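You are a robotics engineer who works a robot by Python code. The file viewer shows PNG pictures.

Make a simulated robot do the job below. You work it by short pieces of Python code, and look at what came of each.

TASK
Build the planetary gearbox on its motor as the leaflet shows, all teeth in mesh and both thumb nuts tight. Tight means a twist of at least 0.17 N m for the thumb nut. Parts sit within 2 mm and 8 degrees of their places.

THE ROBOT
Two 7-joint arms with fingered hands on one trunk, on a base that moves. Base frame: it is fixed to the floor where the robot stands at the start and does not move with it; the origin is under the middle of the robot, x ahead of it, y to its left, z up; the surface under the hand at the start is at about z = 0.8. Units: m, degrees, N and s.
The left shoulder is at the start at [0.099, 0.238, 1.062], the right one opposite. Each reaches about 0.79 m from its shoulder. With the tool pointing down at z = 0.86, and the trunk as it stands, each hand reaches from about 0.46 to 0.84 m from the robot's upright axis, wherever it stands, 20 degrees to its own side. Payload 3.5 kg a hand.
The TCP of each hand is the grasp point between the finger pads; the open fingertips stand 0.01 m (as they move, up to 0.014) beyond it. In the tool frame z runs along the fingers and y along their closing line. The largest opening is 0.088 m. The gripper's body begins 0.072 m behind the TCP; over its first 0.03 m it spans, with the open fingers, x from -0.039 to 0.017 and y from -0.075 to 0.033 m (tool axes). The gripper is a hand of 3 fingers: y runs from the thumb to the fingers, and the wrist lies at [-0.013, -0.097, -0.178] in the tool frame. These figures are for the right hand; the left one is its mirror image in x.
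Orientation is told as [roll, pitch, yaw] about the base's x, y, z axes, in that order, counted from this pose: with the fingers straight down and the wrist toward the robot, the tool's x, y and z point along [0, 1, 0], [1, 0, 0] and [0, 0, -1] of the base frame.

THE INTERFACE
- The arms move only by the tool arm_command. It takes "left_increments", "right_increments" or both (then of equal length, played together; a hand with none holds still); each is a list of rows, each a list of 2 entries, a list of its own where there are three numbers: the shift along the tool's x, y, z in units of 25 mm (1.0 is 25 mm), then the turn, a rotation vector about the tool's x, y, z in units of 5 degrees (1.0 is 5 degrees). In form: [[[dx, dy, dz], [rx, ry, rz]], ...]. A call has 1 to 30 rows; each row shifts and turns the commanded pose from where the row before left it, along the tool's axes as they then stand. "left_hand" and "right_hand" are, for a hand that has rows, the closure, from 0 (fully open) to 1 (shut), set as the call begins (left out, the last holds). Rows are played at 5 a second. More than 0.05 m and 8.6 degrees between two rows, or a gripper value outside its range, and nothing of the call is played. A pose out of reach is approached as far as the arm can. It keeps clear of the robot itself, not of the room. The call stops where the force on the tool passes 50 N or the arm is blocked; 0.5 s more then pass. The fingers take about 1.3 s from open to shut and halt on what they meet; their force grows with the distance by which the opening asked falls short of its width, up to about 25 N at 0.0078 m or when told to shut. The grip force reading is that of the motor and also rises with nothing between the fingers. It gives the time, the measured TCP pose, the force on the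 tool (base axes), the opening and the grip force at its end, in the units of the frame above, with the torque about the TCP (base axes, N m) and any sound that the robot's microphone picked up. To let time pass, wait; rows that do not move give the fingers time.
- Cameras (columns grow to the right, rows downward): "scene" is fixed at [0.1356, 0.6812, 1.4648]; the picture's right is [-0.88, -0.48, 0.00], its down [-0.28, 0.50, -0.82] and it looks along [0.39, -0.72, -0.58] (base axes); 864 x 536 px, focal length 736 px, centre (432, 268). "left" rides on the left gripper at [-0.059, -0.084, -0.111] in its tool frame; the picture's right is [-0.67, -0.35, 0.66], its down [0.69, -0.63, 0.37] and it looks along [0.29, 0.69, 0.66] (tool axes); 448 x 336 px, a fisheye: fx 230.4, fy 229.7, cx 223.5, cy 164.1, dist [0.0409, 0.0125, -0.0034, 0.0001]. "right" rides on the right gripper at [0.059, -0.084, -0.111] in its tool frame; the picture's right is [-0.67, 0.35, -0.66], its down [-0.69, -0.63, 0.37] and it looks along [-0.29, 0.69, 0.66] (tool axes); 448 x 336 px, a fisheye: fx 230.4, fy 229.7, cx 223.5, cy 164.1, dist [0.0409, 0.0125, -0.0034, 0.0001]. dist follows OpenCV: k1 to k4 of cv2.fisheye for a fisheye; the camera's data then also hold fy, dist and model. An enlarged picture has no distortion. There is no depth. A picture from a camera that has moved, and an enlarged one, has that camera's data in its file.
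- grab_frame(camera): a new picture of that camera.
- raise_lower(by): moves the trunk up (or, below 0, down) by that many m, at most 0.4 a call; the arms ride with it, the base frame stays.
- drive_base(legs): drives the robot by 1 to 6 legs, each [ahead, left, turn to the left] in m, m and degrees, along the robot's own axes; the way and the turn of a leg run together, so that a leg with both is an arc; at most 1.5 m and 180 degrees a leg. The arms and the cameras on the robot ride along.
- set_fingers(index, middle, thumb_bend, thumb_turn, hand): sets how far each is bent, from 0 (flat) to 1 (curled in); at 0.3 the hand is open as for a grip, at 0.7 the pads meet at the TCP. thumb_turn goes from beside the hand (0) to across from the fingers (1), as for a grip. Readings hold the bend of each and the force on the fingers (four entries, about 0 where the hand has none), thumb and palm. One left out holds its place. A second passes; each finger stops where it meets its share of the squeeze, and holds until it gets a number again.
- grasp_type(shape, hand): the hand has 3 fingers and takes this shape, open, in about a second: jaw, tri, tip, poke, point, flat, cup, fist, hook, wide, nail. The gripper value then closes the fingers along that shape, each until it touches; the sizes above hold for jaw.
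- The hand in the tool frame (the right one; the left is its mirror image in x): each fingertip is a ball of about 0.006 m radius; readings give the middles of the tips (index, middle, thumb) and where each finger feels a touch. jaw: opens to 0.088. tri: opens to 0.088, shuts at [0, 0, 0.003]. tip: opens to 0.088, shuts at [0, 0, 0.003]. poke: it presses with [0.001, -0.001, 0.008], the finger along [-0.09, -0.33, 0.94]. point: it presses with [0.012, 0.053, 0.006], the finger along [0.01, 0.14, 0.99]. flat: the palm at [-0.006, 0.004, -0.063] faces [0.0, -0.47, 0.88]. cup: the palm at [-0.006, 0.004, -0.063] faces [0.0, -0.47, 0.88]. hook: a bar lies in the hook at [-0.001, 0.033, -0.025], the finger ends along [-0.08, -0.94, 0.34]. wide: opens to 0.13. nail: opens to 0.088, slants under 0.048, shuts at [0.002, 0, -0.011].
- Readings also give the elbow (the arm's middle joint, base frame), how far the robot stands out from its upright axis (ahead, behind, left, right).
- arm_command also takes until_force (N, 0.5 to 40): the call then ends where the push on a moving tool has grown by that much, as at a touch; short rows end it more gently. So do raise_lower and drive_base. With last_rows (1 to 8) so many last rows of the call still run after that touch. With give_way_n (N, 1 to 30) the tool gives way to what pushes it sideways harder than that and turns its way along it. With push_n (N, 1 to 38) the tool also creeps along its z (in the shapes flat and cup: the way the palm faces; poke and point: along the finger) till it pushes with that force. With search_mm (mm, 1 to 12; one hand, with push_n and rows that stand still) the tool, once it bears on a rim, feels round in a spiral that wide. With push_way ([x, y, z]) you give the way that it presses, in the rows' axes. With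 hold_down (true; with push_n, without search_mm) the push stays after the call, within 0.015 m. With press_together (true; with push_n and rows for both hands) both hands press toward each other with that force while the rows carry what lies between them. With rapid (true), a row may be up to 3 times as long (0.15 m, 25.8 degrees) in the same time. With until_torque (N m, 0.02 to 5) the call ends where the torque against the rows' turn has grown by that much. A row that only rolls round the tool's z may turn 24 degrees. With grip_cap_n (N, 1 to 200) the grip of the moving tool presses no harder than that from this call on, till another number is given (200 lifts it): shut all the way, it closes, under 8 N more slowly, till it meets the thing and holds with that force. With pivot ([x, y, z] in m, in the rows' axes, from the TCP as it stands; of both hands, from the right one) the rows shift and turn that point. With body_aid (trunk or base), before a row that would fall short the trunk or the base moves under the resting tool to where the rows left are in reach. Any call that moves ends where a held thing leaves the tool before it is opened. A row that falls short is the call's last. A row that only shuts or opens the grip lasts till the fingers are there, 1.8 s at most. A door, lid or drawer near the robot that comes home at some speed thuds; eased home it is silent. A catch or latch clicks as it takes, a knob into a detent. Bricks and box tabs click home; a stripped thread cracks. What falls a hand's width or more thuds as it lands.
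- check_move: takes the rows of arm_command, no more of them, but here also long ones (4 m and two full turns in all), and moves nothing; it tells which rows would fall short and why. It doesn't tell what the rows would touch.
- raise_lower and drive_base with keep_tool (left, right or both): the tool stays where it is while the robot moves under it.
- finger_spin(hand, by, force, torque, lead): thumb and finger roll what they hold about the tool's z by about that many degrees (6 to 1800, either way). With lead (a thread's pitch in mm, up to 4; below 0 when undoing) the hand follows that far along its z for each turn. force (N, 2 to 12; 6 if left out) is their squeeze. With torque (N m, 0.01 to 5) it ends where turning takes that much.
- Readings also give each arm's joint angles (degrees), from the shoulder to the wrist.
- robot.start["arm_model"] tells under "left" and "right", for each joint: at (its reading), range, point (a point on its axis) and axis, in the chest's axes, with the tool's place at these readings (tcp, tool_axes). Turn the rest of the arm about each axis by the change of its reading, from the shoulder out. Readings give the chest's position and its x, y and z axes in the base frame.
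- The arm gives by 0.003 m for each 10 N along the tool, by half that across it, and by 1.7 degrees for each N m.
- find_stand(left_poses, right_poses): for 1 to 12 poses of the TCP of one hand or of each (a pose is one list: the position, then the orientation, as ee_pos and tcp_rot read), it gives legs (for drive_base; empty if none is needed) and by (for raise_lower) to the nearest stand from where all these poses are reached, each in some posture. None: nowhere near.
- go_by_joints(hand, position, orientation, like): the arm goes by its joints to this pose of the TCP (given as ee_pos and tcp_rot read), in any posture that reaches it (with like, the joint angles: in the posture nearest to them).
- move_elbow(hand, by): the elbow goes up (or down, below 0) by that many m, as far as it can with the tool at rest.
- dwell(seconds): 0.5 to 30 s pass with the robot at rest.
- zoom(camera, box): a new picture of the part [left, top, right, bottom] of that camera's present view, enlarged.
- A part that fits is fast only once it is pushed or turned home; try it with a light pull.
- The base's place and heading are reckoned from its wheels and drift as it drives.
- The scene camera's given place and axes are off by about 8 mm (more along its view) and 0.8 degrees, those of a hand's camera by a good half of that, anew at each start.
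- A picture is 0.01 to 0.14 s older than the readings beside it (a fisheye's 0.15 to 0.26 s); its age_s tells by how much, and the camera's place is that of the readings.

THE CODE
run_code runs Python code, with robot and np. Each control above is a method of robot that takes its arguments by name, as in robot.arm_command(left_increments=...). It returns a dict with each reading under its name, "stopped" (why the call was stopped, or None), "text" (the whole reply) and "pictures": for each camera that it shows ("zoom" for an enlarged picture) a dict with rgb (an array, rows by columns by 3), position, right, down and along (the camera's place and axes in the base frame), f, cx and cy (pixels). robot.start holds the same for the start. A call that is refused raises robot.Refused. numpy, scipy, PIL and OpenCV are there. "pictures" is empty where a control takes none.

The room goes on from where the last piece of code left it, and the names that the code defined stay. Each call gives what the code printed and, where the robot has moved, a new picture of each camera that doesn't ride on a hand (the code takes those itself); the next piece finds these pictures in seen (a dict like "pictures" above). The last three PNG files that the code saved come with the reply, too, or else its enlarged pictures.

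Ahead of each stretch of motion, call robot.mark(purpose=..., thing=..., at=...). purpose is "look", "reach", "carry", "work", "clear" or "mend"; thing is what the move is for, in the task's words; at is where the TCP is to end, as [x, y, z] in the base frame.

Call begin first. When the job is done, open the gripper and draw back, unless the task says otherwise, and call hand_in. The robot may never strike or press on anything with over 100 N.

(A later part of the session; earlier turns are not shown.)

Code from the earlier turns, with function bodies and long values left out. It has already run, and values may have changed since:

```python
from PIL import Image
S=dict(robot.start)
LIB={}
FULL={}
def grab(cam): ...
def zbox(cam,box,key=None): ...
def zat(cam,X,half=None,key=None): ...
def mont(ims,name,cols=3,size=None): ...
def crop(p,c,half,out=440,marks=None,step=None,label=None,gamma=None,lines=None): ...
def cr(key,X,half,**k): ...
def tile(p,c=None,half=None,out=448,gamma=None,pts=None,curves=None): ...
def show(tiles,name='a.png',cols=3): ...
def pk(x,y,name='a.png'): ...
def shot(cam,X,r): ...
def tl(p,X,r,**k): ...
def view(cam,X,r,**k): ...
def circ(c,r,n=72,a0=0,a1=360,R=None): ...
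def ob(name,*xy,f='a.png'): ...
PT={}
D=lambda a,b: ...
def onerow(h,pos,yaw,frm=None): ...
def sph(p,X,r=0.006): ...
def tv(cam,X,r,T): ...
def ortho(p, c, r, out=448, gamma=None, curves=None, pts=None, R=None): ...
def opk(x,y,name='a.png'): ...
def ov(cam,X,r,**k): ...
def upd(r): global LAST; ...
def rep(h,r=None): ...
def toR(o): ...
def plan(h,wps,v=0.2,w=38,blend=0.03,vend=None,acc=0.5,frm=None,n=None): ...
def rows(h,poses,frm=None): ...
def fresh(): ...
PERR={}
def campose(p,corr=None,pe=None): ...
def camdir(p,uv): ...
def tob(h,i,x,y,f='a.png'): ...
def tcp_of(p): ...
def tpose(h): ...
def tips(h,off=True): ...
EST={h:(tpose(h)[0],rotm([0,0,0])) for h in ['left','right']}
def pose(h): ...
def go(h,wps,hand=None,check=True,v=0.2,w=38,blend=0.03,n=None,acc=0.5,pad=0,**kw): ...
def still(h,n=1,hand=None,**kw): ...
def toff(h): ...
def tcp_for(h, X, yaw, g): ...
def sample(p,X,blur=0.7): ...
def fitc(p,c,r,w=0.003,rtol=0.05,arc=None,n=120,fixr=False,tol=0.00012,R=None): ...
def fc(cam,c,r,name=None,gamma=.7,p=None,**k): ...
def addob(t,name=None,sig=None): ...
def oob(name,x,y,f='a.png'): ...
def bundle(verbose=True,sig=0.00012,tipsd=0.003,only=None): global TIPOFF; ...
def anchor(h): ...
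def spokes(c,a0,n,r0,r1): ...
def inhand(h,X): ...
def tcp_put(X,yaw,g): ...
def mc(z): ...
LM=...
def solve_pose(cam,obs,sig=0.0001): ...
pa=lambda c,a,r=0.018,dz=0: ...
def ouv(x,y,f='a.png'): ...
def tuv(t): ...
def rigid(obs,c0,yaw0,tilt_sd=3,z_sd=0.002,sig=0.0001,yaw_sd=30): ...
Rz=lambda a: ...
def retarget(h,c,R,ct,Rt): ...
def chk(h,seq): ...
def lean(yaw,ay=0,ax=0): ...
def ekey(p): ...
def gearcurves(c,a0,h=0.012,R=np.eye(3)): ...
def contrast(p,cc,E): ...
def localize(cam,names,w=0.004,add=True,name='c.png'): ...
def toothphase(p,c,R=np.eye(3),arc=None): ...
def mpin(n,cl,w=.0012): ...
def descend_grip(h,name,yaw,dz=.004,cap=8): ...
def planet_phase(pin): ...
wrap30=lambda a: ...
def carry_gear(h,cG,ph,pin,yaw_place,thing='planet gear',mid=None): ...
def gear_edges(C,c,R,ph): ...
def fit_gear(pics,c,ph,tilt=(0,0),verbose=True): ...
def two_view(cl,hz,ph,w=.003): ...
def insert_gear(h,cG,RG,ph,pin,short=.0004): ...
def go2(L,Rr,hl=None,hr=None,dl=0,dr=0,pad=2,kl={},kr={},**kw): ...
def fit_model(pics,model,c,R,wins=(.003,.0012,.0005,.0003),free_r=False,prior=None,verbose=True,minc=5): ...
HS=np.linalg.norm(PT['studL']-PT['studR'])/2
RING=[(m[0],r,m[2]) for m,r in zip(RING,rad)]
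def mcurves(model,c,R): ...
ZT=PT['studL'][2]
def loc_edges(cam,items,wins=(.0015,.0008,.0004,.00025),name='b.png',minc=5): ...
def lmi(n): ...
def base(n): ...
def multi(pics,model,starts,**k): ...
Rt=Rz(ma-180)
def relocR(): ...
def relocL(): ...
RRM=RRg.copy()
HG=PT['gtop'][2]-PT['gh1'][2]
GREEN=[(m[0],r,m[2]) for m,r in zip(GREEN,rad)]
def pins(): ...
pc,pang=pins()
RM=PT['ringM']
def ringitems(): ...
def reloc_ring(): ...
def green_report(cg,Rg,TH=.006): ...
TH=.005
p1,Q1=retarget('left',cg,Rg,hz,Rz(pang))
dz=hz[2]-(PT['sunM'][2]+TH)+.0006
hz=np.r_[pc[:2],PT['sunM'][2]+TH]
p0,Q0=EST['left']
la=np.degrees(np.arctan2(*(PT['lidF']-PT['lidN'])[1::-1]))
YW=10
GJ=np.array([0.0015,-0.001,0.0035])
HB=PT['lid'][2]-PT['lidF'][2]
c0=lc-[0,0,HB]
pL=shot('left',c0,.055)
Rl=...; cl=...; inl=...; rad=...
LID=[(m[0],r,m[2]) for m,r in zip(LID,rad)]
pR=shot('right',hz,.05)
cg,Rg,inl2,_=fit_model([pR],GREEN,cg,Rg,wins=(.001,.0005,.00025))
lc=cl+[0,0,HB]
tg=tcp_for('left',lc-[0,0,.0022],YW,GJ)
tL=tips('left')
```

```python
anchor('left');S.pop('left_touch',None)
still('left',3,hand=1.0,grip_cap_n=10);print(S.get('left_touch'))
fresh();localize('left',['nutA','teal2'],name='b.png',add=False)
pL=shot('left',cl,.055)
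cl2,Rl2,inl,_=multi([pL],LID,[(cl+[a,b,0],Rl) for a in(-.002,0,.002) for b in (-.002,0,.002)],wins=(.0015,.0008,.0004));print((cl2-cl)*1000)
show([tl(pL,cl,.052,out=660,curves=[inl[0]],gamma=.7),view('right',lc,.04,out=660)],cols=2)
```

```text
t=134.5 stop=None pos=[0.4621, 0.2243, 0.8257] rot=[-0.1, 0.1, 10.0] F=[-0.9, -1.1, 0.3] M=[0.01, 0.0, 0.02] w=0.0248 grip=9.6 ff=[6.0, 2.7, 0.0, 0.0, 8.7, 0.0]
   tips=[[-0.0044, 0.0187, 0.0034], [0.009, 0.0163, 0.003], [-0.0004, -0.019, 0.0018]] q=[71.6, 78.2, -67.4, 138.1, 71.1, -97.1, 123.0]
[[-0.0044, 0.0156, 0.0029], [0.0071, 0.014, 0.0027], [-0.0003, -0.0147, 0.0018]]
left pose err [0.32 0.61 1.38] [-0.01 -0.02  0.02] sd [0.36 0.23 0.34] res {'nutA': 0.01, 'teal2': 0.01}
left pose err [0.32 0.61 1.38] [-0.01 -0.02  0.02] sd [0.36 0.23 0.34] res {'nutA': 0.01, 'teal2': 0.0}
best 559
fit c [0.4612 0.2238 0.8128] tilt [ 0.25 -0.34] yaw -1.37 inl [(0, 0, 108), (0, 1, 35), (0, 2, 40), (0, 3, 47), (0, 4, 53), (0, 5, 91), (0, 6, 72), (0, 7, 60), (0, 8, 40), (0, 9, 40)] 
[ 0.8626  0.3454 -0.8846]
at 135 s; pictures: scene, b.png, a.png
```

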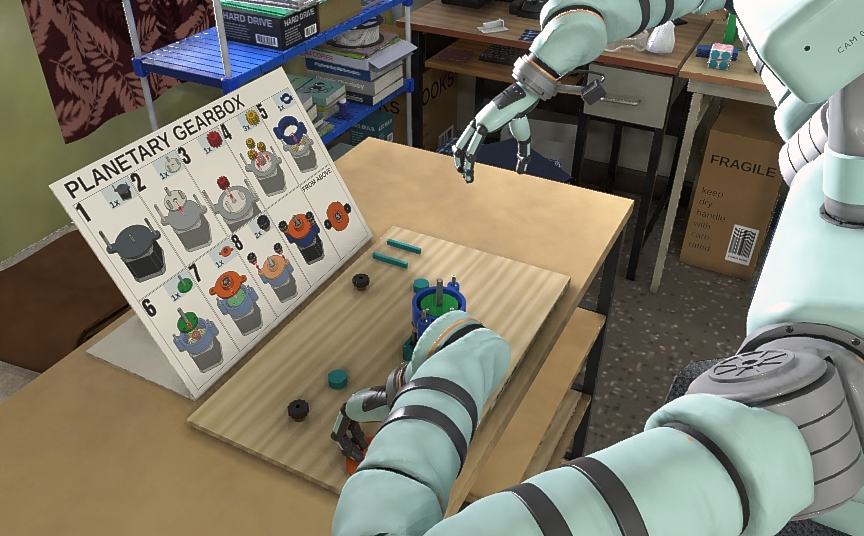

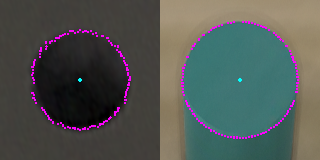

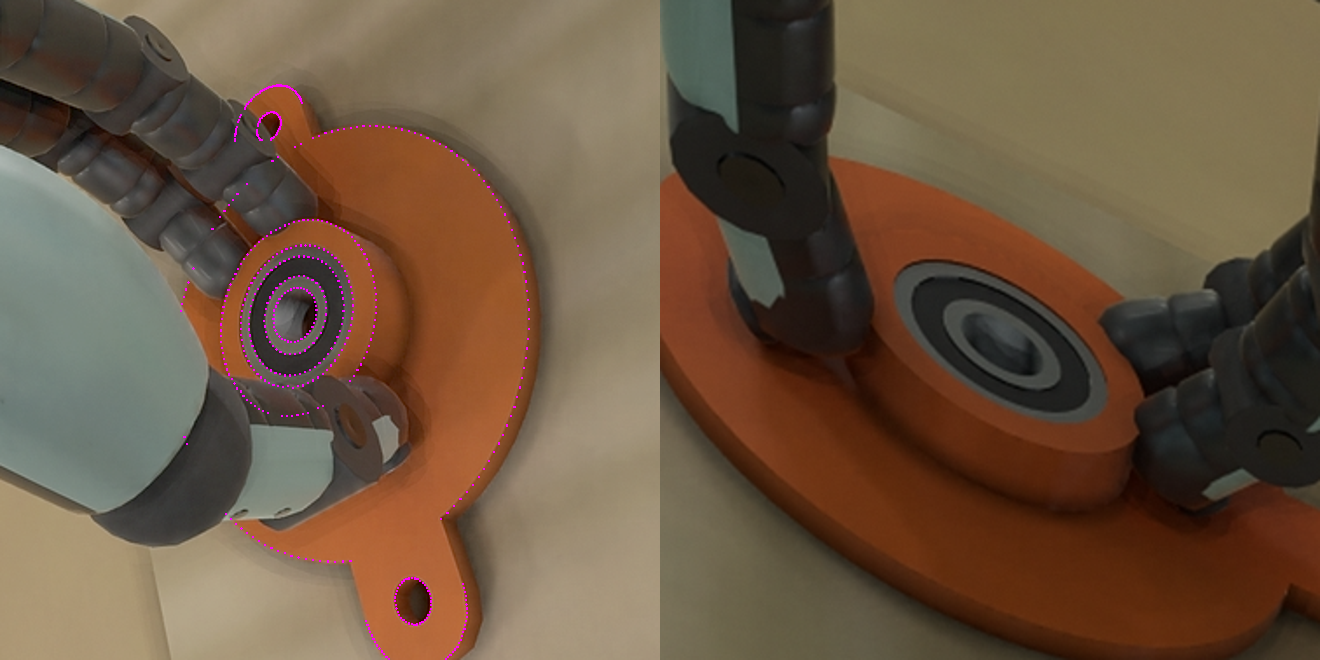

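```python
anchor('left');p0,Q0=EST['left'];TLID=.004
SH=np.array([0.4908,0.0315,0.8894+HG]);print(SH)
hz=SH+[0,0,TLID+.004]
p1,Q1=retarget('left',cl+[.0002,0,0],Rz(-1.3),hz,Rt)
robot.mark(purpose='carry',thing='lid',at=[float(x) for x in p1-[0,0,.039]])
go('left',[(np.r_[p0[:2],p1[2]+.012],YW-25),(p1+[0,0,.025],Q1),(p1,Q1)],v=0.15,w=40,blend=.04,pad=3,acc=.35);print(S.get('left_touch'))
fresh()
Image.fromarray(FULL['left']['rgb']).resize((896,672),Image.LANCZOS).save('c.png')
localize('left',['nutB','teal','teal2','studL','studR','nutA'],name='b.png',add=False)
loc_edges('right',[ringitems(),lmi('studR'),lmi('teal'),lmi('nutB')],wins=(.0015,.0008,.0004,.00025),name='b.png')
pL=shot('left',hz-[0,0,.01],.07);pR=shot('right',hz-[0,0,.01],.07)
cl2,Rl2,inl,_=multi([pL],LID,[(hz+[a,b,0],Rt) for a in(-.003,0,.003) for b in (-.003,0,.003)],wins=(.002,.001,.0004));print((cl2-hz)*1000)
show([tl(pL,hz-[0,0,.01],.062,out=660,curves=[inl[0]]+mcurves(RING,RM,RRM),gamma=.7),tl(pR,hz-[0,0,.01],.062,out=660,curves=mcurves(LID,cl2,Rl2)+[circ(SH-[0,0,z],.004) for z in (.001,.02)],gamma=.7)],cols=2)
```

```text
[0.4908 0.0315 0.9271]
19 rows t=138.5 stop=None pos=[0.4907, 0.0289, 0.9476] rot=[0.1, 0.2, -76.7] F=[0.1, 0.3, -0.2] M=[0.01, 0.01, 0.02] w=0.0241 grip=10.0 ff=[5.9, 3.4, 0.1, 0.0, 8.7, 0.0]
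   tips=[[-0.0044, 0.0187, 0.0034], [0.0097, 0.0165, 0.0026], [-0.0004, -0.019, 0.0018]] q=[88.1, 53.3, -53.5, 108.5, 115.6, -78.8, 18.8]
[[-0.0037, 0.0135, 0.0028], [0.0072, 0.0135, 0.003], [-0.0002, -0.0156, 0.0021]]
left pose err [ 5.08 -1.72 -5.18] [ 0.15 -0.04  1.18] sd [0.58 0.17 1.15] res {'teal': 0.05, 'studL': 0.06}
left pose err [ 1.33 -0.91  0.7 ] [-0.   -0.01 -0.01] sd [0.62 0.23 1.23] res {'studL': 0.01}
right pose err [ 0.61 -1.51  0.85] [-0.   -0.06  0.06] inl ['74/74', '56/56', '25/25', '22/22', '78/78', '30/30']
best 581
fit c [0.4925 0.0278 0.9344] tilt [0.7  0.61] yaw -87.26 inl [(0, 0, 116), (0, 1, 39), (0, 2, 40), (0, 3, 45), (0, 4, 53), (0, 5, 82), (0, 6, 71), (0, 7, 60), (0, 8, 40), (0, 9, 40)] 
[ 1.7226 -3.6502 -0.6396]
at 139 s; pictures: scene, c.png, b.png, a.png
```

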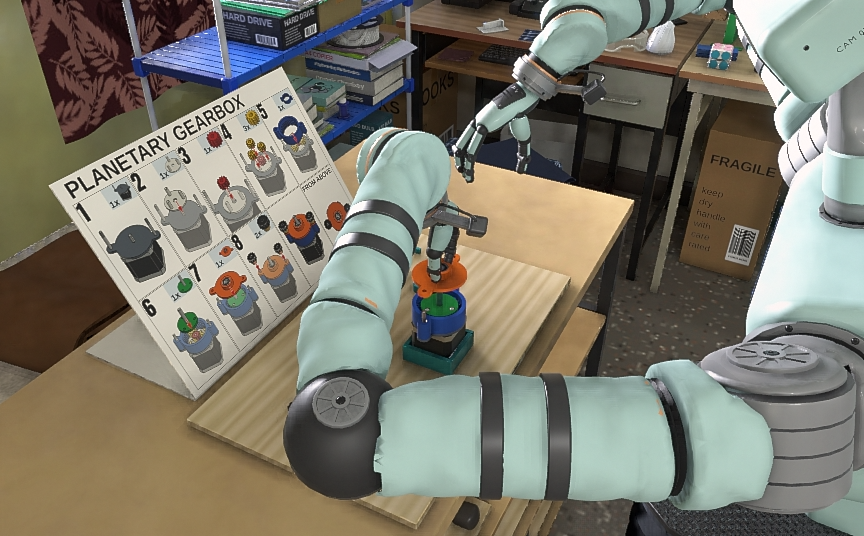

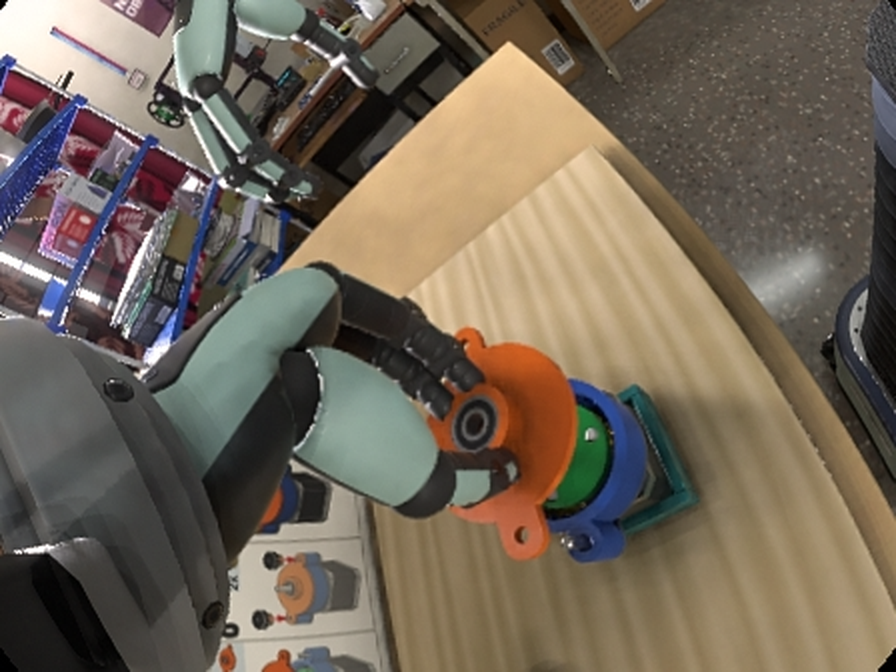

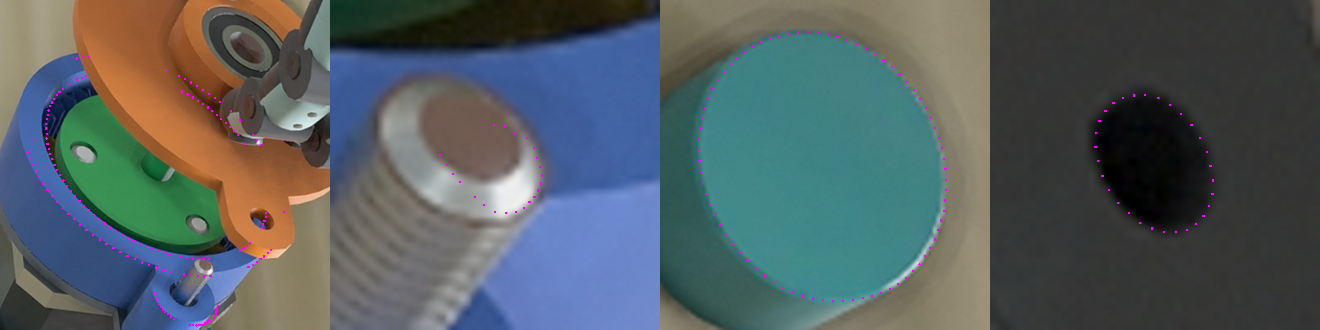

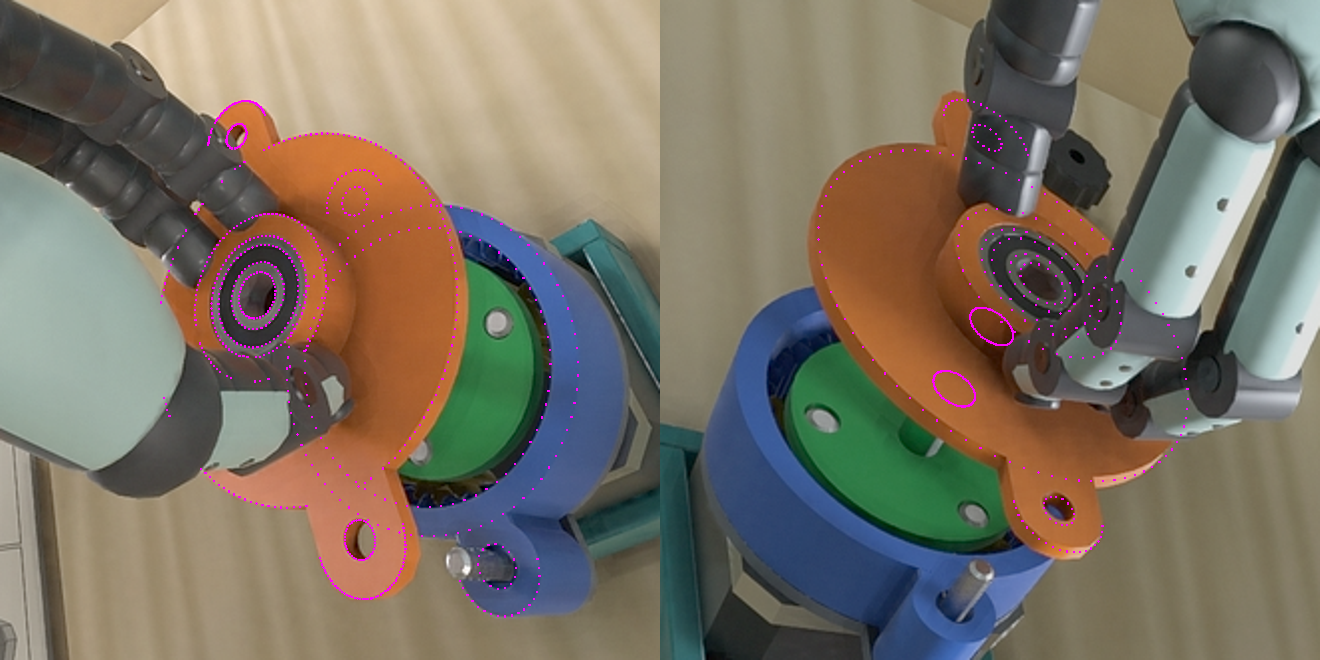

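```python
def relocR2():
    obs=[(n,*tuv(fc('right',PT[n],LM[n],n,rtol=.02,w=.004))) for n in ('teal','nutB')]
    t=fc('right',PT['studR'],.00145,'studR',rtol=0,fixr=True,w=.002);solve_pose('right',obs+[('studR',*tuv(t))])
    loc_edges('right',[(RM,.05,[(RM,.02867,(150,260)),(RM,.03381,(150,260)),(RM+RRM@[HS,0,0],.008,(180,360))]),lmi('studR'),lmi('teal'),lmi('nutB')],wins=(.0008,.0004,.00025),name='b.png')
def relocL2(): loc_edges('left',[(RM,.05,[(RM,.02867,(80,220)),(RM,.03381,(105,220)),(RM+RRM@[-HS,0,0],.008,(0,180))]),lmi('studL'),lmi('qB')],wins=(.0015,.0008,.0004,.00025),name='c.png')
relocR2();relocL2()
pS=shot('scene',hz-[0,0,.015],.06)
c_,R_,i_,_=fit_model([pS],RING,RM,RRM,wins=(.0006,.0003),prior=(.002,.002,.0001,.001,.001,.02));print('ring in scene',(c_-RM)*1000)
LIDv=[LID[0],LID[1],LID[2],LID[3],LID[4],LID[5],LID[6],LID[7],LID[8]]
cl2,Rl2,inl,_=multi([pL,pR,pS],LIDv,[(cl2+[a,b,0],Rl2) for a in(-.001,0,.001) for b in (-.001,0,.001)],wins=(.001,.0005));print((cl2-hz)*1000)
sc=[circ(SH-[0,0,z],.004) for z in (.001,.02,.03,.0376)]
show([tl(p,hz-[0,0,.012],.058,out=600,curves=[i]+sc,gamma=.7) for p,i in zip((pL,pR,pS),inl)],cols=3)
```

```text
right teal c [ 0.5787 -0.0764  0.8215] d [-0.35 -0.05] r 11.924 n 89
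right nutB c [ 0.6566 -0.0351  0.8286] d [-0.03  0.08] r 2.628 n 116
right studR c [ 0.4917 -0.0094  0.9075] d [-0.6   0.82] r 1.45 n 102
right pose err [ 1.92 -1.21 -0.88] [ 0.05 -0.1   0.08] sd [0.22 0.41 0.39] res {'teal': 0.04, 'nutB': 0.06, 'studR': 0.05}
right pose err [ 1.73 -1.74 -1.2 ] [ 0.23 -0.13  0.06] inl ['58/58', '68/68', '30/30', '30/30', '78/78', '30/30']
left pose err [ 1.85 -1.11 -0.21] [-0.   -0.01 -0.  ] inl ['74/74', '72/72', '29/29', '29/30', '30/30']
fit c [0.4902 0.032  0.8935] tilt [ 0.08 -0.02] yaw -87.74 inl [(0, 0, 129), (0, 1, 107), (0, 3, 35), (0, 4, 5), (0, 5, 49)] 
ring in scene [-0.929   1.0166  1.1799]
best 1137
fit c [0.4925 0.0274 0.9342] tilt [0.91 0.93] yaw -87.17 inl [(0, 0, 111), (0, 1, 40), (0, 2, 40), (0, 3, 46), (0, 4, 53), (0, 5, 83), (0, 6, 72), (0, 7, 53), (0, 8, 37), (1, 0, 131), (1, 1, 40), (1, 2, 25), (1, 3, 53), (1, 4, 27), (1, 5, 81), (1, 6, 61), (1, 7, 55), (1, 8, 40), (2, 0, 126), (2, 1, 32), (2, 2, 40), (2, 3, 46), (2, 4, 40), (2, 5, 60), (2, 6, 42), (2, 7, 38), (2, 8, 21)] 
[ 1.6766 -4.0697 -0.8482]
at 139 s; pictures: b.png, c.png, a.png
```

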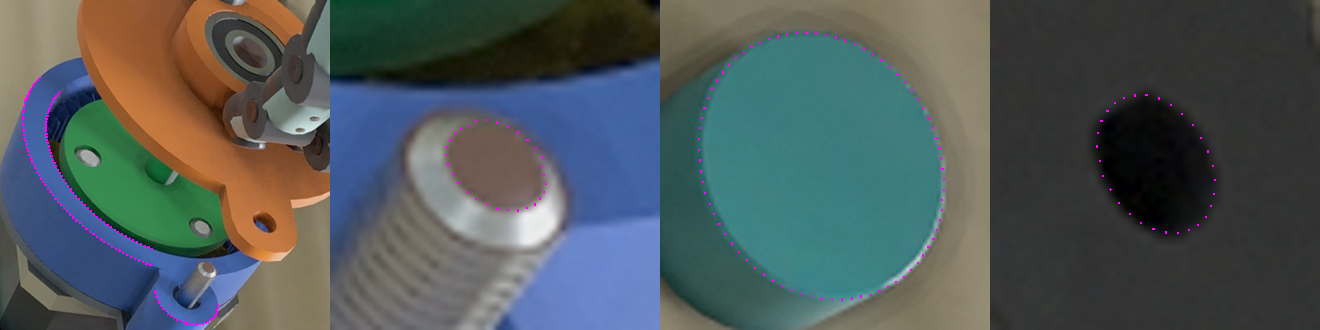

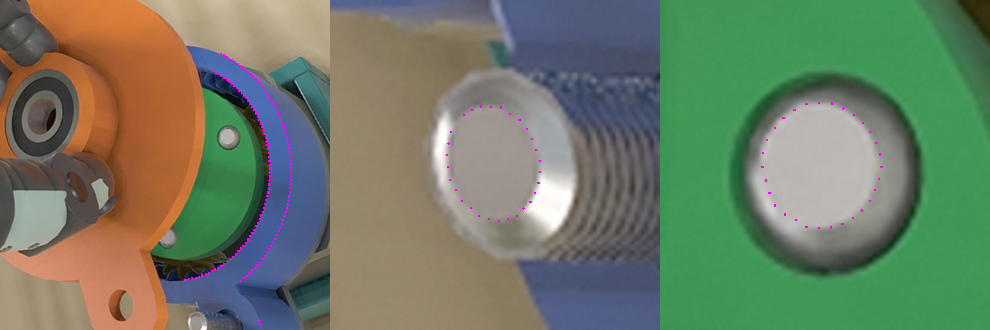

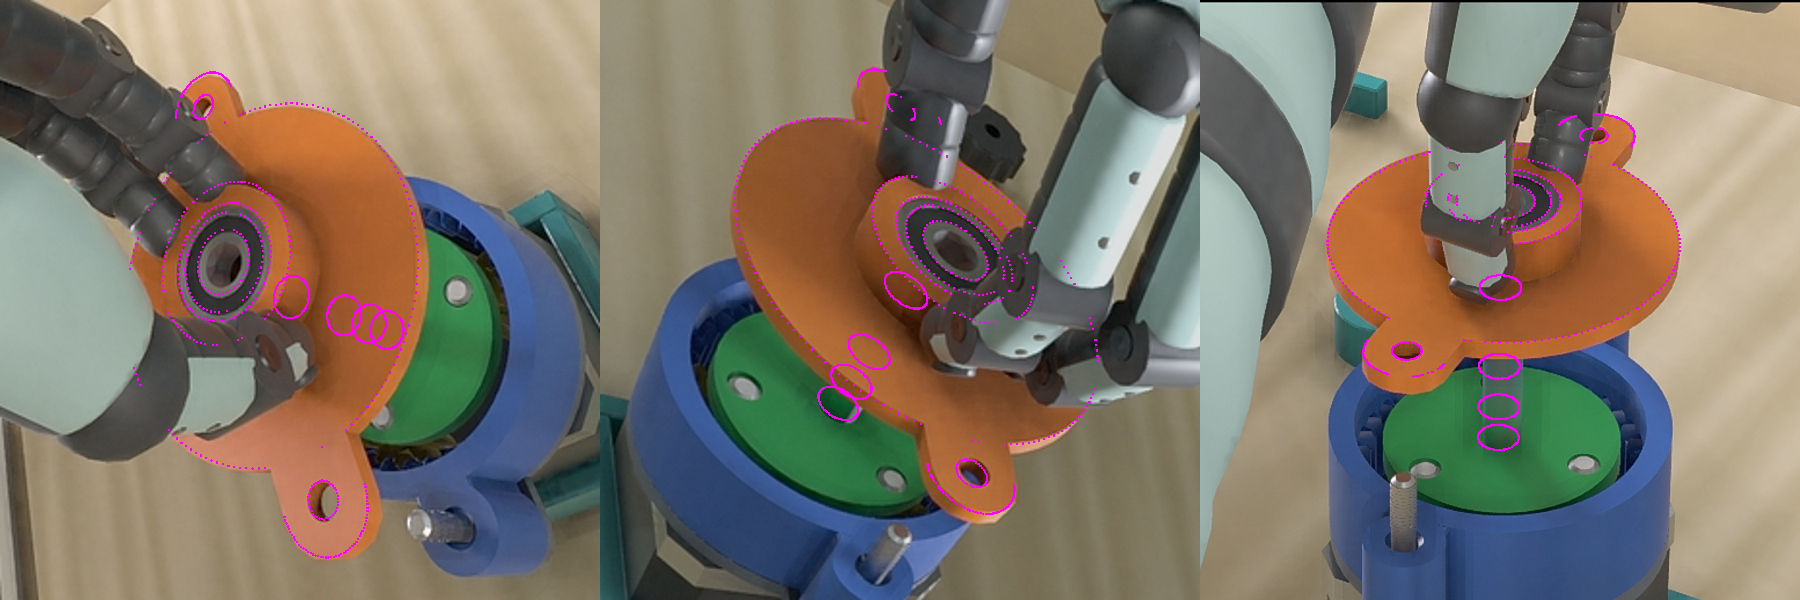

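```python
c0=np.r_[pc[:2],.8894]
GV=GREEN[:4]+[([0,0,0],.004,None)]
cg,Rg,inl,_=fit_model([pL,pR,pS],GV,c0,Rz(pang),wins=(.0008,.0004,.00025),prior=(.002,.002,.001,.01,.01,.1))
for p in (pL,pR,pS):
    c_,R_,_,_=fit_model([p],GV,cg,Rg,wins=(.0005,.00025),prior=(.002,.002,.00001,.0001,.0001,.01),verbose=False);c2,R2,_,_=fit_model([p],LIDv,cl2,Rl2,wins=(.0005,.00025),prior=(.002,.002,.00001,.0001,.0001,.01),verbose=False);print(p['cam'],(c_-cg)*1000,(c2-cl2)*1000)
sc=[circ(cg+Rg[:,2]*z,.004) for z in (.007,.015)]
show([tl(p,cg,.035,out=600,curves=[i]+sc,gamma=.7) for p,i in zip((pL,pR,pS),inl)],cols=3)
```

```text
fit c [0.4905 0.031  0.8892] tilt [-0.13 -0.41] yaw 62.91 inl [(0, 0, 105), (0, 1, 36), (0, 2, 40), (0, 3, 8), (1, 0, 100), (1, 2, 40), (1, 3, 40), (1, 4, 40), (2, 0, 135), (2, 1, 40), (2, 2, 40), (2, 3, 15), (2, 4, 30)] 
left [0.0375 0.0353 0.    ] [ 0.0823  0.2095 -0.0002]
right [ 0.0874 -0.0987  0.    ] [ 0.0841  0.0461 -0.0005]
scene [-0.1185 -0.0616  0.0001] [ 0.0952 -0.1012 -0.    ]
at 139 s; pictures: a.png
```

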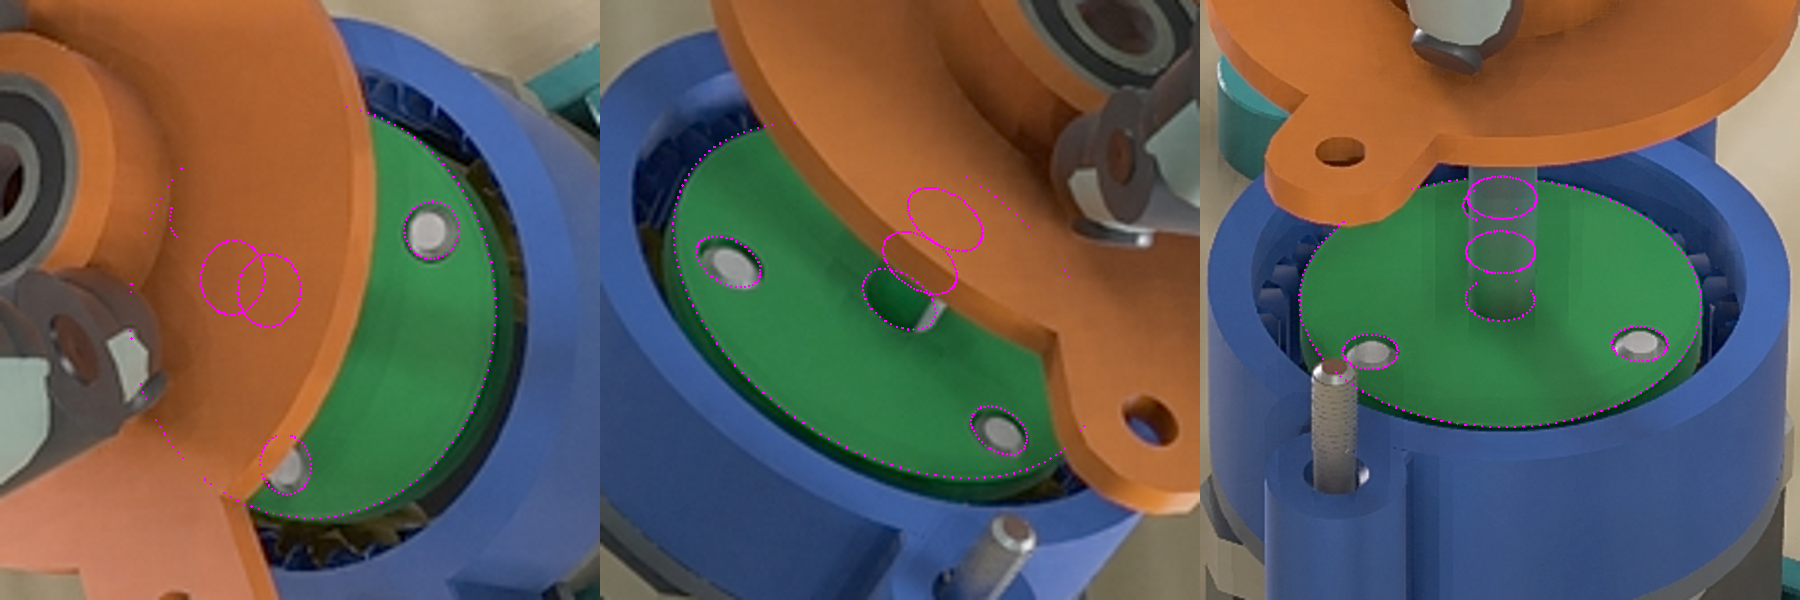

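```python
SH=np.array([0.4905,0.0311,cg[2]+HG]);anchor('left')
h1=np.r_[SH[:2],cl2[2]-.001];p1,Q1=retarget('left',cl2,Rl2,h1,Rt);hz=np.r_[SH[:2],ZT+TLID+.002]
go('left',[(p1,Q1),(p1-[0,0,h1[2]-hz[2]],Q1)],v=0.014,w=6,blend=.0005,until_force=3,pad=2);print(S.get('left_mean force'))
fresh();relocR2()
loc_edges('left',[(RM,.05,[(RM,.03381,(110,200)),(RM+RRM@[-HS,0,0],.008,(40,180))]),lmi('studL')],wins=(.002,.001,.0004,.00025),name='c.png')
pL=shot('left',hz,.07);pR=shot('right',hz,.07);pS=shot('scene',hz,.06)
cl2,Rl2,inl,_=multi([pL,pR,pS],LIDv,[(hz+[0,0,b],Rt) for b in (-.001,0,.001,.003,.006)],wins=(.0015,.0008,.0005));print((cl2-hz)*1000)
for s_,n in ((-1,'studL'),(1,'studR')): print(n,(cl2+Rl2@[s_*HS,0,-TLID]-PT[n])*1000)
show([tl(p,hz-[0,0,.005],.058,out=600,curves=[i],gamma=.7) for p,i in zip((pL,pR,pS),inl)],cols=3)
```

```text
11 rows t=140.9 stop=None pos=[0.4894, 0.0327, 0.9276] rot=[1.0, -1.1, -77.7] F=[0.8, -1.0, -0.2] M=[-0.02, -0.01, 0.02] w=0.0208 grip=9.4 ff=[5.1, 2.9, 0.0, 0.1, 7.1, 0.0]
   tips=[[-0.0045, 0.0142, 0.0036], [0.0093, 0.0153, 0.0035], [0.0002, -0.0147, 0.0025]] q=[84.0, 53.9, -52.9, 110.3, 112.2, -76.1, 15.8]
[-0.2, -1.11, -0.39]
right teal c [ 0.5791 -0.0763  0.8215] d [0.02 0.03] r 11.87 n 93
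right nutB c [ 0.6567 -0.0352  0.8286] d [ 0.11 -0.06] r 2.626 n 118
right studR c [ 0.494  -0.0081  0.9075] d [1.68 2.05] r 1.45 n 55
right pose err [ 0.91 -0.59 -4.35] [-0.01 -0.9   0.15] sd [0.22 0.42 0.45] res {'teal': 0.06, 'nutB': 0.01, 'studR': 0.07}
right pose err [ 0.55 -0.74 -4.58] [ 0.1  -0.95  0.05] inl ['50/50', '22/22', '19/19', '17/17', '78/78', '30/30']
left pose err [ 1.43 -1.25  0.43] [-0.   -0.01  0.32] inl ['56/56', '27/27', '0/5']
best 789
fit c [0.4914 0.0312 0.9119] tilt [ 1.61 -0.02] yaw -88.45 inl [(0, 0, 94), (0, 1, 40), (0, 2, 32), (0, 3, 51), (0, 4, 30), (0, 5, 58), (0, 6, 60), (0, 7, 52), (0, 8, 21), (1, 0, 117), (1, 1, 38), (1, 2, 25), (1, 3, 53), (1, 4, 27), (1, 5, 49), (1, 6, 44), (1, 7, 39), (1, 8, 27), (2, 0, 61), (2, 1, 36), (2, 2, 40), (2, 3, 40), (2, 4, 42), (2, 5, 53), (2, 6, 31), (2, 7, 31), (2, 8, 18)] 
[ 0.9501  0.0537 -1.6328]
studL [0.7825 0.5572 1.5175]
studR [ 0.231   0.5728 -0.7326]
at 141 s; pictures: scene, b.png, c.png, a.png
```

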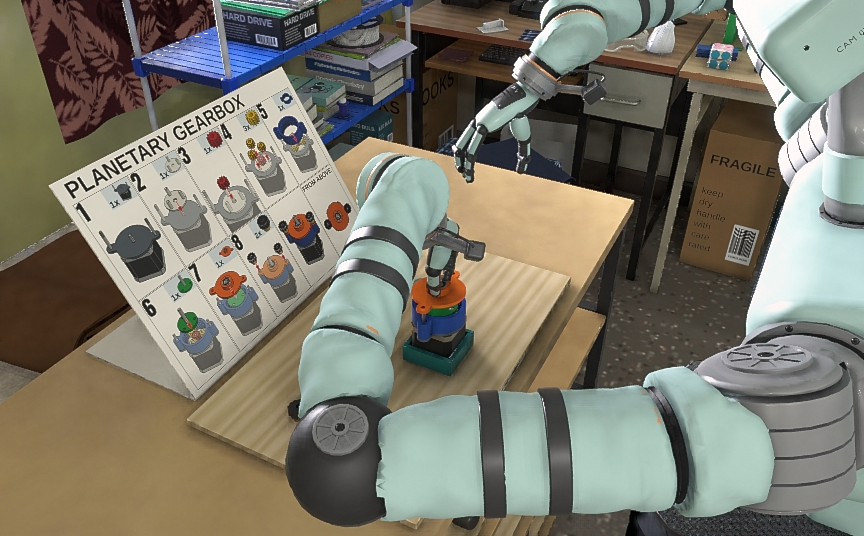

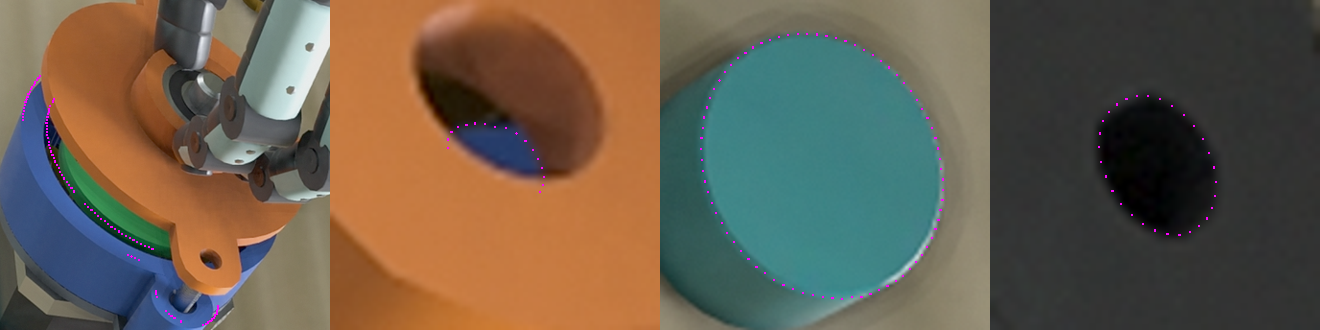

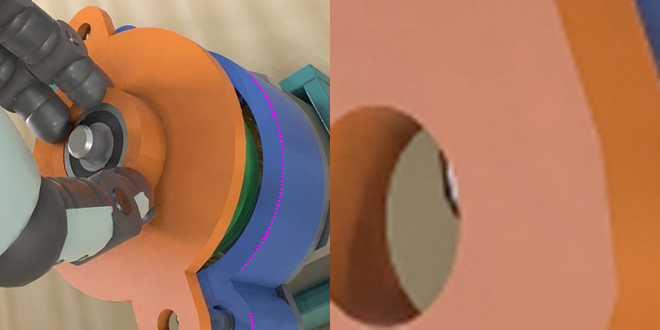

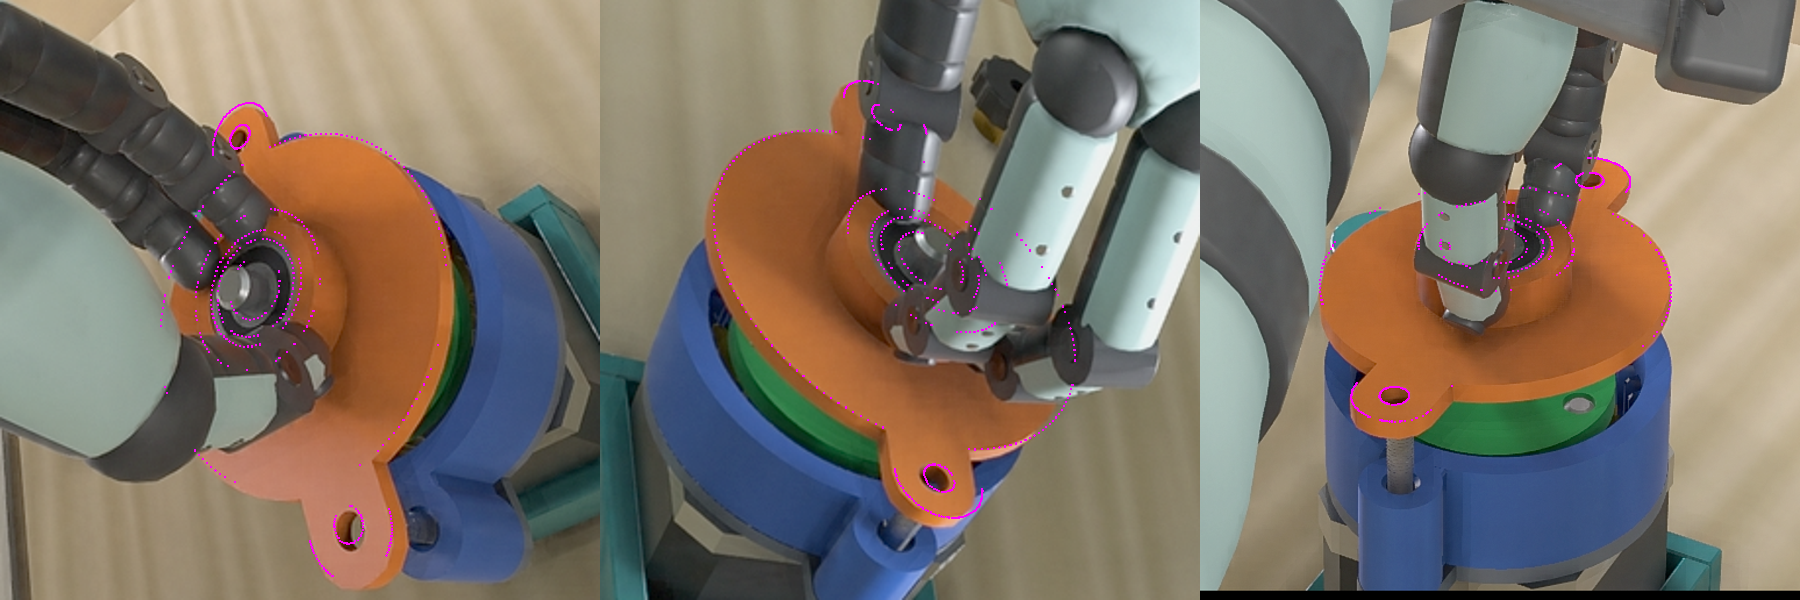

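```python
PERR[ekey(FULL['right'])]=np.r_[[.00173,-.00174,-.0012],np.radians([.23,-.13,.06])]
loc_edges('right',[(RM,.05,[(RM,.03381,(160,250)),(RM+RRM@[HS,0,0],.008,(180,360))]),lmi('teal'),lmi('nutB')],wins=(.0008,.0004,.00025),name='b.png')
cl2,Rl2,inl,_=multi([pR,pS],LIDv,[(hz+[0,0,b],Rt) for b in (-.002,-.001,0,.001)],wins=(.001,.0005));print((cl2-hz)*1000)
for s_,n in ((-1,'studL'),(1,'studR')): print(n,(cl2+Rl2@[s_*HS,0,-TLID]-PT[n])*1000)
sc=[circ(PT[n]-[0,0,z],.0025) for n in('studL','studR') for z in (.001,.007,.014)]
show([tl(p,hz-[0,0,.005],.052,out=660,curves=[i]+sc,gamma=.7) for p,i in zip((pR,pS),inl)],cols=3)
print(LAST['text'][:700])
```

```text
right pose err [ 1.6  -2.36 -1.49] [ 0.43 -0.13  0.07] inl ['56/56', '30/30', '78/78', '30/30']
best 578
fit c [0.4911 0.0313 0.9132] tilt [0.26 1.64] yaw -88.55 inl [(0, 0, 113), (0, 1, 40), (0, 2, 32), (0, 3, 53), (0, 4, 31), (0, 5, 60), (0, 6, 56), (0, 7, 42), (0, 8, 35), (1, 0, 63), (1, 1, 23), (1, 2, 40), (1, 3, 12), (1, 4, 47), (1, 5, 52), (1, 6, 39), (1, 7, 30), (1, 8, 18)] 
[ 0.6521  0.2045 -0.384 ]
studL [0.4369 0.6314 1.836 ]
studR [-0.2514  0.6123  1.4467]
time_s: 140.9
left_ee_pos: [0.4894, 0.0327, 0.9276]
left_tcp_rot: [1.0, -1.1, -77.7]
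left_ft_force: [0.8, -1.0, -0.2]
left_mean force: [-0.2, -1.11, -0.39]
left_moment: [-0.02, -0.01, 0.02]
left_width: 0.0208
left_finger_force: 9.4
left_shape: jaw
left_bend: [0.63, 0.62, 0.6, 1.0]
left_finger forces: [5.1, 2.9, 0.0, 0.1, 7.1, 0.0]
left_fingertips: [[-0.0045, 0.0142, 0.0036], [0.0093, 0.0153, 0.0035], [0.0002, -0.0147, 0.0025]]
left_touch: [[-0.0052, 0.0136, 0.003], [0.0063, 0.0143, 0.0077], [0.0, -0.0157, 0.0018]]
left_joint angles: [84.0, 53.9, -52.9, 110.3, 112.2, -76.1, 15.8]
left_elbow: [0.3618, 0.3927, 1.0434]
right_ee_pos: [0.4993, -0.1365, 1.0]
right_tcp_rot: [-0.1, 0.0, 44.9]
right_f
at 141 s; pictures: b.png, a.png
```

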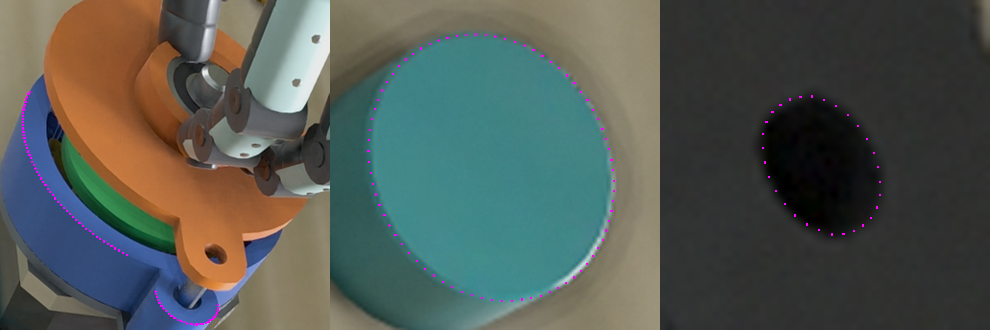

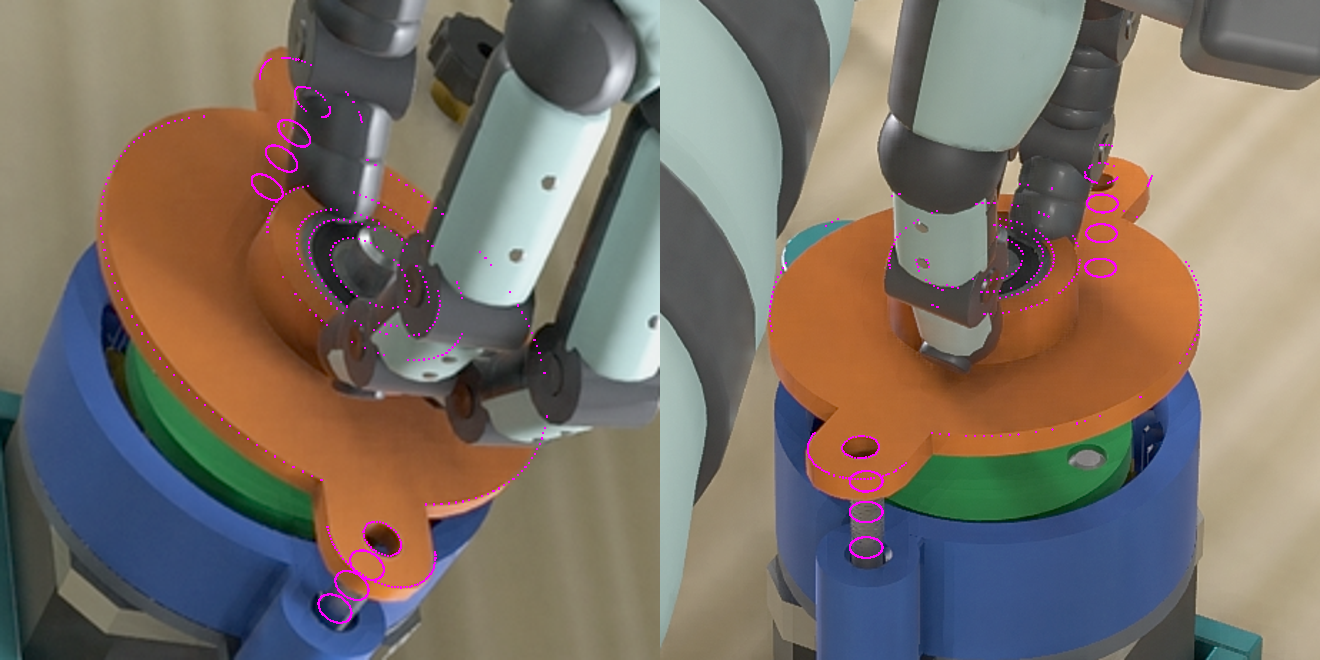

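```python
p0,Q0=EST['left'];p1=p0+[-.0003,-.0006,-.0006];Q1=Rz(.5)@Q0;dz=cl2[2]-.0006-(RM[2]+TLID)+.0008
go('left',[(p1,Q1),(p1-[0,0,dz],Q1)],v=0.012,w=6,blend=.0003,until_force=4,pad=2);print(S.get('left_mean force'),S.get('left_touch'))
fresh();hz=np.r_[SH[:2],RM[2]+TLID]
pL=shot('left',hz,.07);pR=shot('right',hz,.07);pS=shot('scene',hz,.06)
cl2,Rl2,inl,_=multi([pR,pS],LIDv,[(hz+[0,0,b],Rt) for b in (0,.0015,.003,.006,.01,.015)],wins=(.0015,.0008,.0005));print((cl2-hz)*1000)
show([tl(p,hz-[0,0,.005],.058,out=600,curves=[i],gamma=.7) for p,i in zip((pL,pR,pS),[np.zeros((0,3))]+inl)],cols=3)
```

```text
10 rows t=143.1 stop=None pos=[0.4887, 0.0324, 0.9095] rot=[0.8, -1.2, -77.2] F=[0.5, 0.2, 1.2] M=[-0.06, 0.0, 0.0] w=0.0207 grip=9.6 ff=[5.2, 3.7, 0.0, 0.0, 7.9, 0.1]
   tips=[[-0.0045, 0.0142, 0.0036], [0.0093, 0.0153, 0.0035], [-0.0004, -0.0159, 0.0028]] q=[82.1, 53.3, -53.6, 110.8, 109.2, -74.6, 15.8]
[-0.06, -0.7, 1.54] [[-0.0038, 0.0138, 0.004], [0.0066, 0.0143, 0.0075], [0.0007, -0.0146, 0.0022]]
best 709
fit c [0.491  0.031  0.8964] tilt [-0.05  0.04] yaw -88.24 inl [(0, 0, 130), (0, 1, 37), (0, 2, 26), (0, 3, 53), (0, 4, 28), (0, 5, 62), (0, 6, 46), (0, 7, 45), (0, 8, 31), (1, 0, 107), (1, 1, 35), (1, 2, 36), (1, 3, 36), (1, 4, 50), (1, 5, 63), (1, 6, 38), (1, 7, 35), (1, 8, 21)] 
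[ 0.5378 -0.1029  0.0914]
at 143 s; pictures: scene, a.png
```

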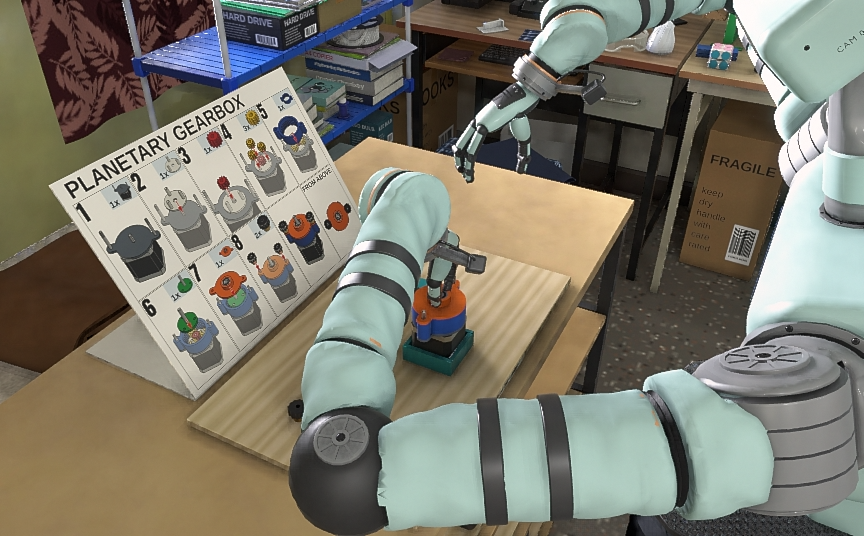

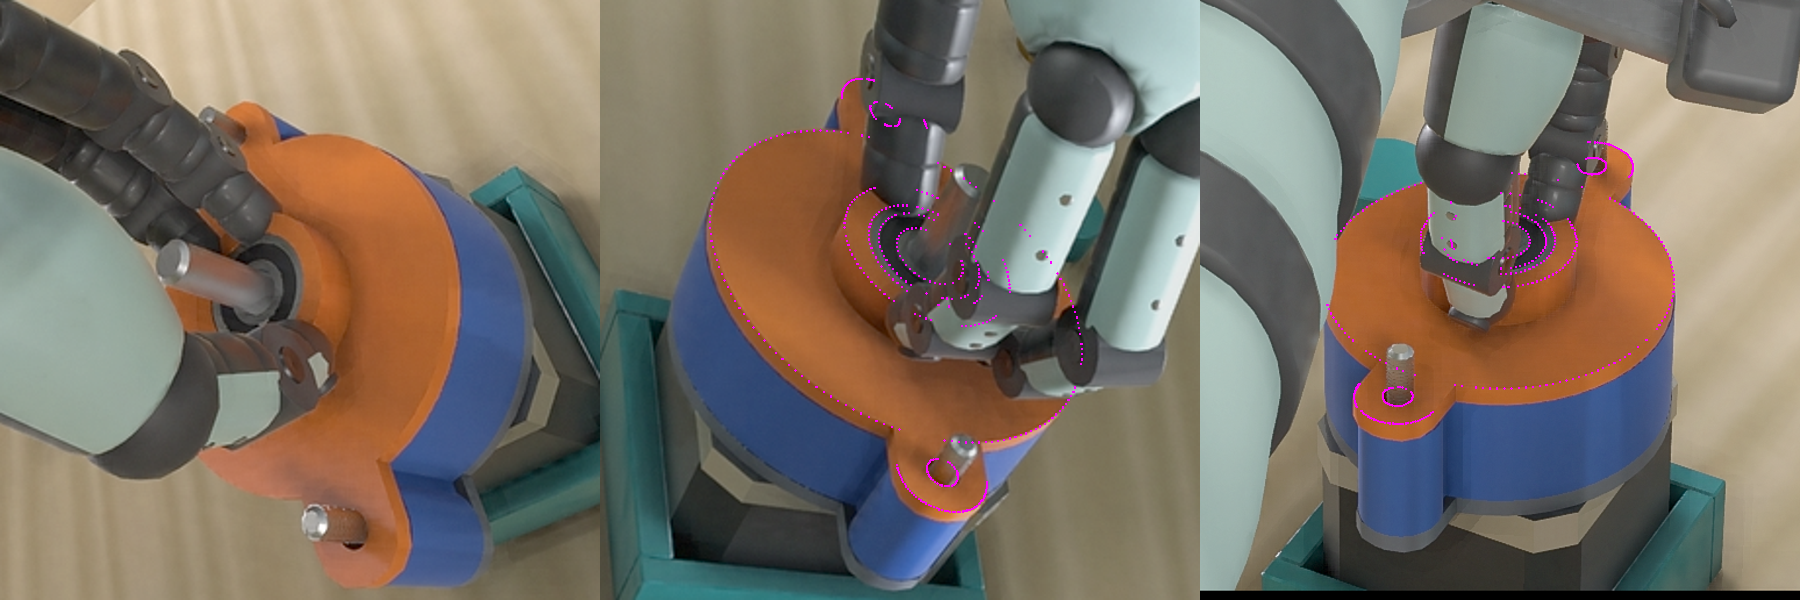

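```python
PT['lidM']=cl2.copy();RLM=Rl2.copy()
def lobephase(p,c):
    a=np.radians(np.arange(0,360,1.));u=np.c_[np.cos(a),np.sin(a),0*a];C,_=campose(p);az=np.arctan2(*(c-C)[1::-1])
    I,ok=sample(p,c-[0,0,.0008]+np.linspace(.0112,.0128,8)[None,:,None]*u[:,None,:]);s=-I.mean((1,2));w=np.maximum(np.cos(a-az)-.2,0)
    s=s-(s*w).sum()/w.sum();z=(w*s*np.exp(12j*a)).sum();return float(np.degrees(np.angle(z))/12%30),float(abs(z)/w.sum())
tt=[]
for n,keys in (('nutA',['0s_nutA','0l_nutA','0r_nutA']),('nutB',['0l_nutB','0r_nutB'])):
    for k in keys: print(n,k,lobephase(LIB[k],PT[n]))
    p=shot('scene',PT[n],.02);print(n,lobephase(p,PT[n]));tt+=[ortho(LIB[keys[-1]],PT[n],.016,gamma=.6),ortho(LIB[keys[-2]],PT[n],.016,gamma=.6),tl(p,PT[n]-[0,0,.008],.02,gamma=.6,curves=[circ(PT[n]-[0,0,z],r) for z,r in ((0.001,.0125),(.010,.0125),(.019,.0075))])]
show(tt)
```

```text
nutA 0s_nutA (28.870440106497906, 6.438595973264815)
nutA 0l_nutA (29.520719813259717, 10.539858430576432)
nutA 0r_nutA (28.249013681667016, 8.355711640123657)
nutA (26.93159296518398, 3.8478022119275006)
nutB 0l_nutB (6.842236625025013, 4.727986299681893)
nutB 0r_nutB (7.308975014142562, 9.68880271780932)
nutB (22.063600577817184, 0.1499757915046532)
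at 143 s; pictures: a.png
```

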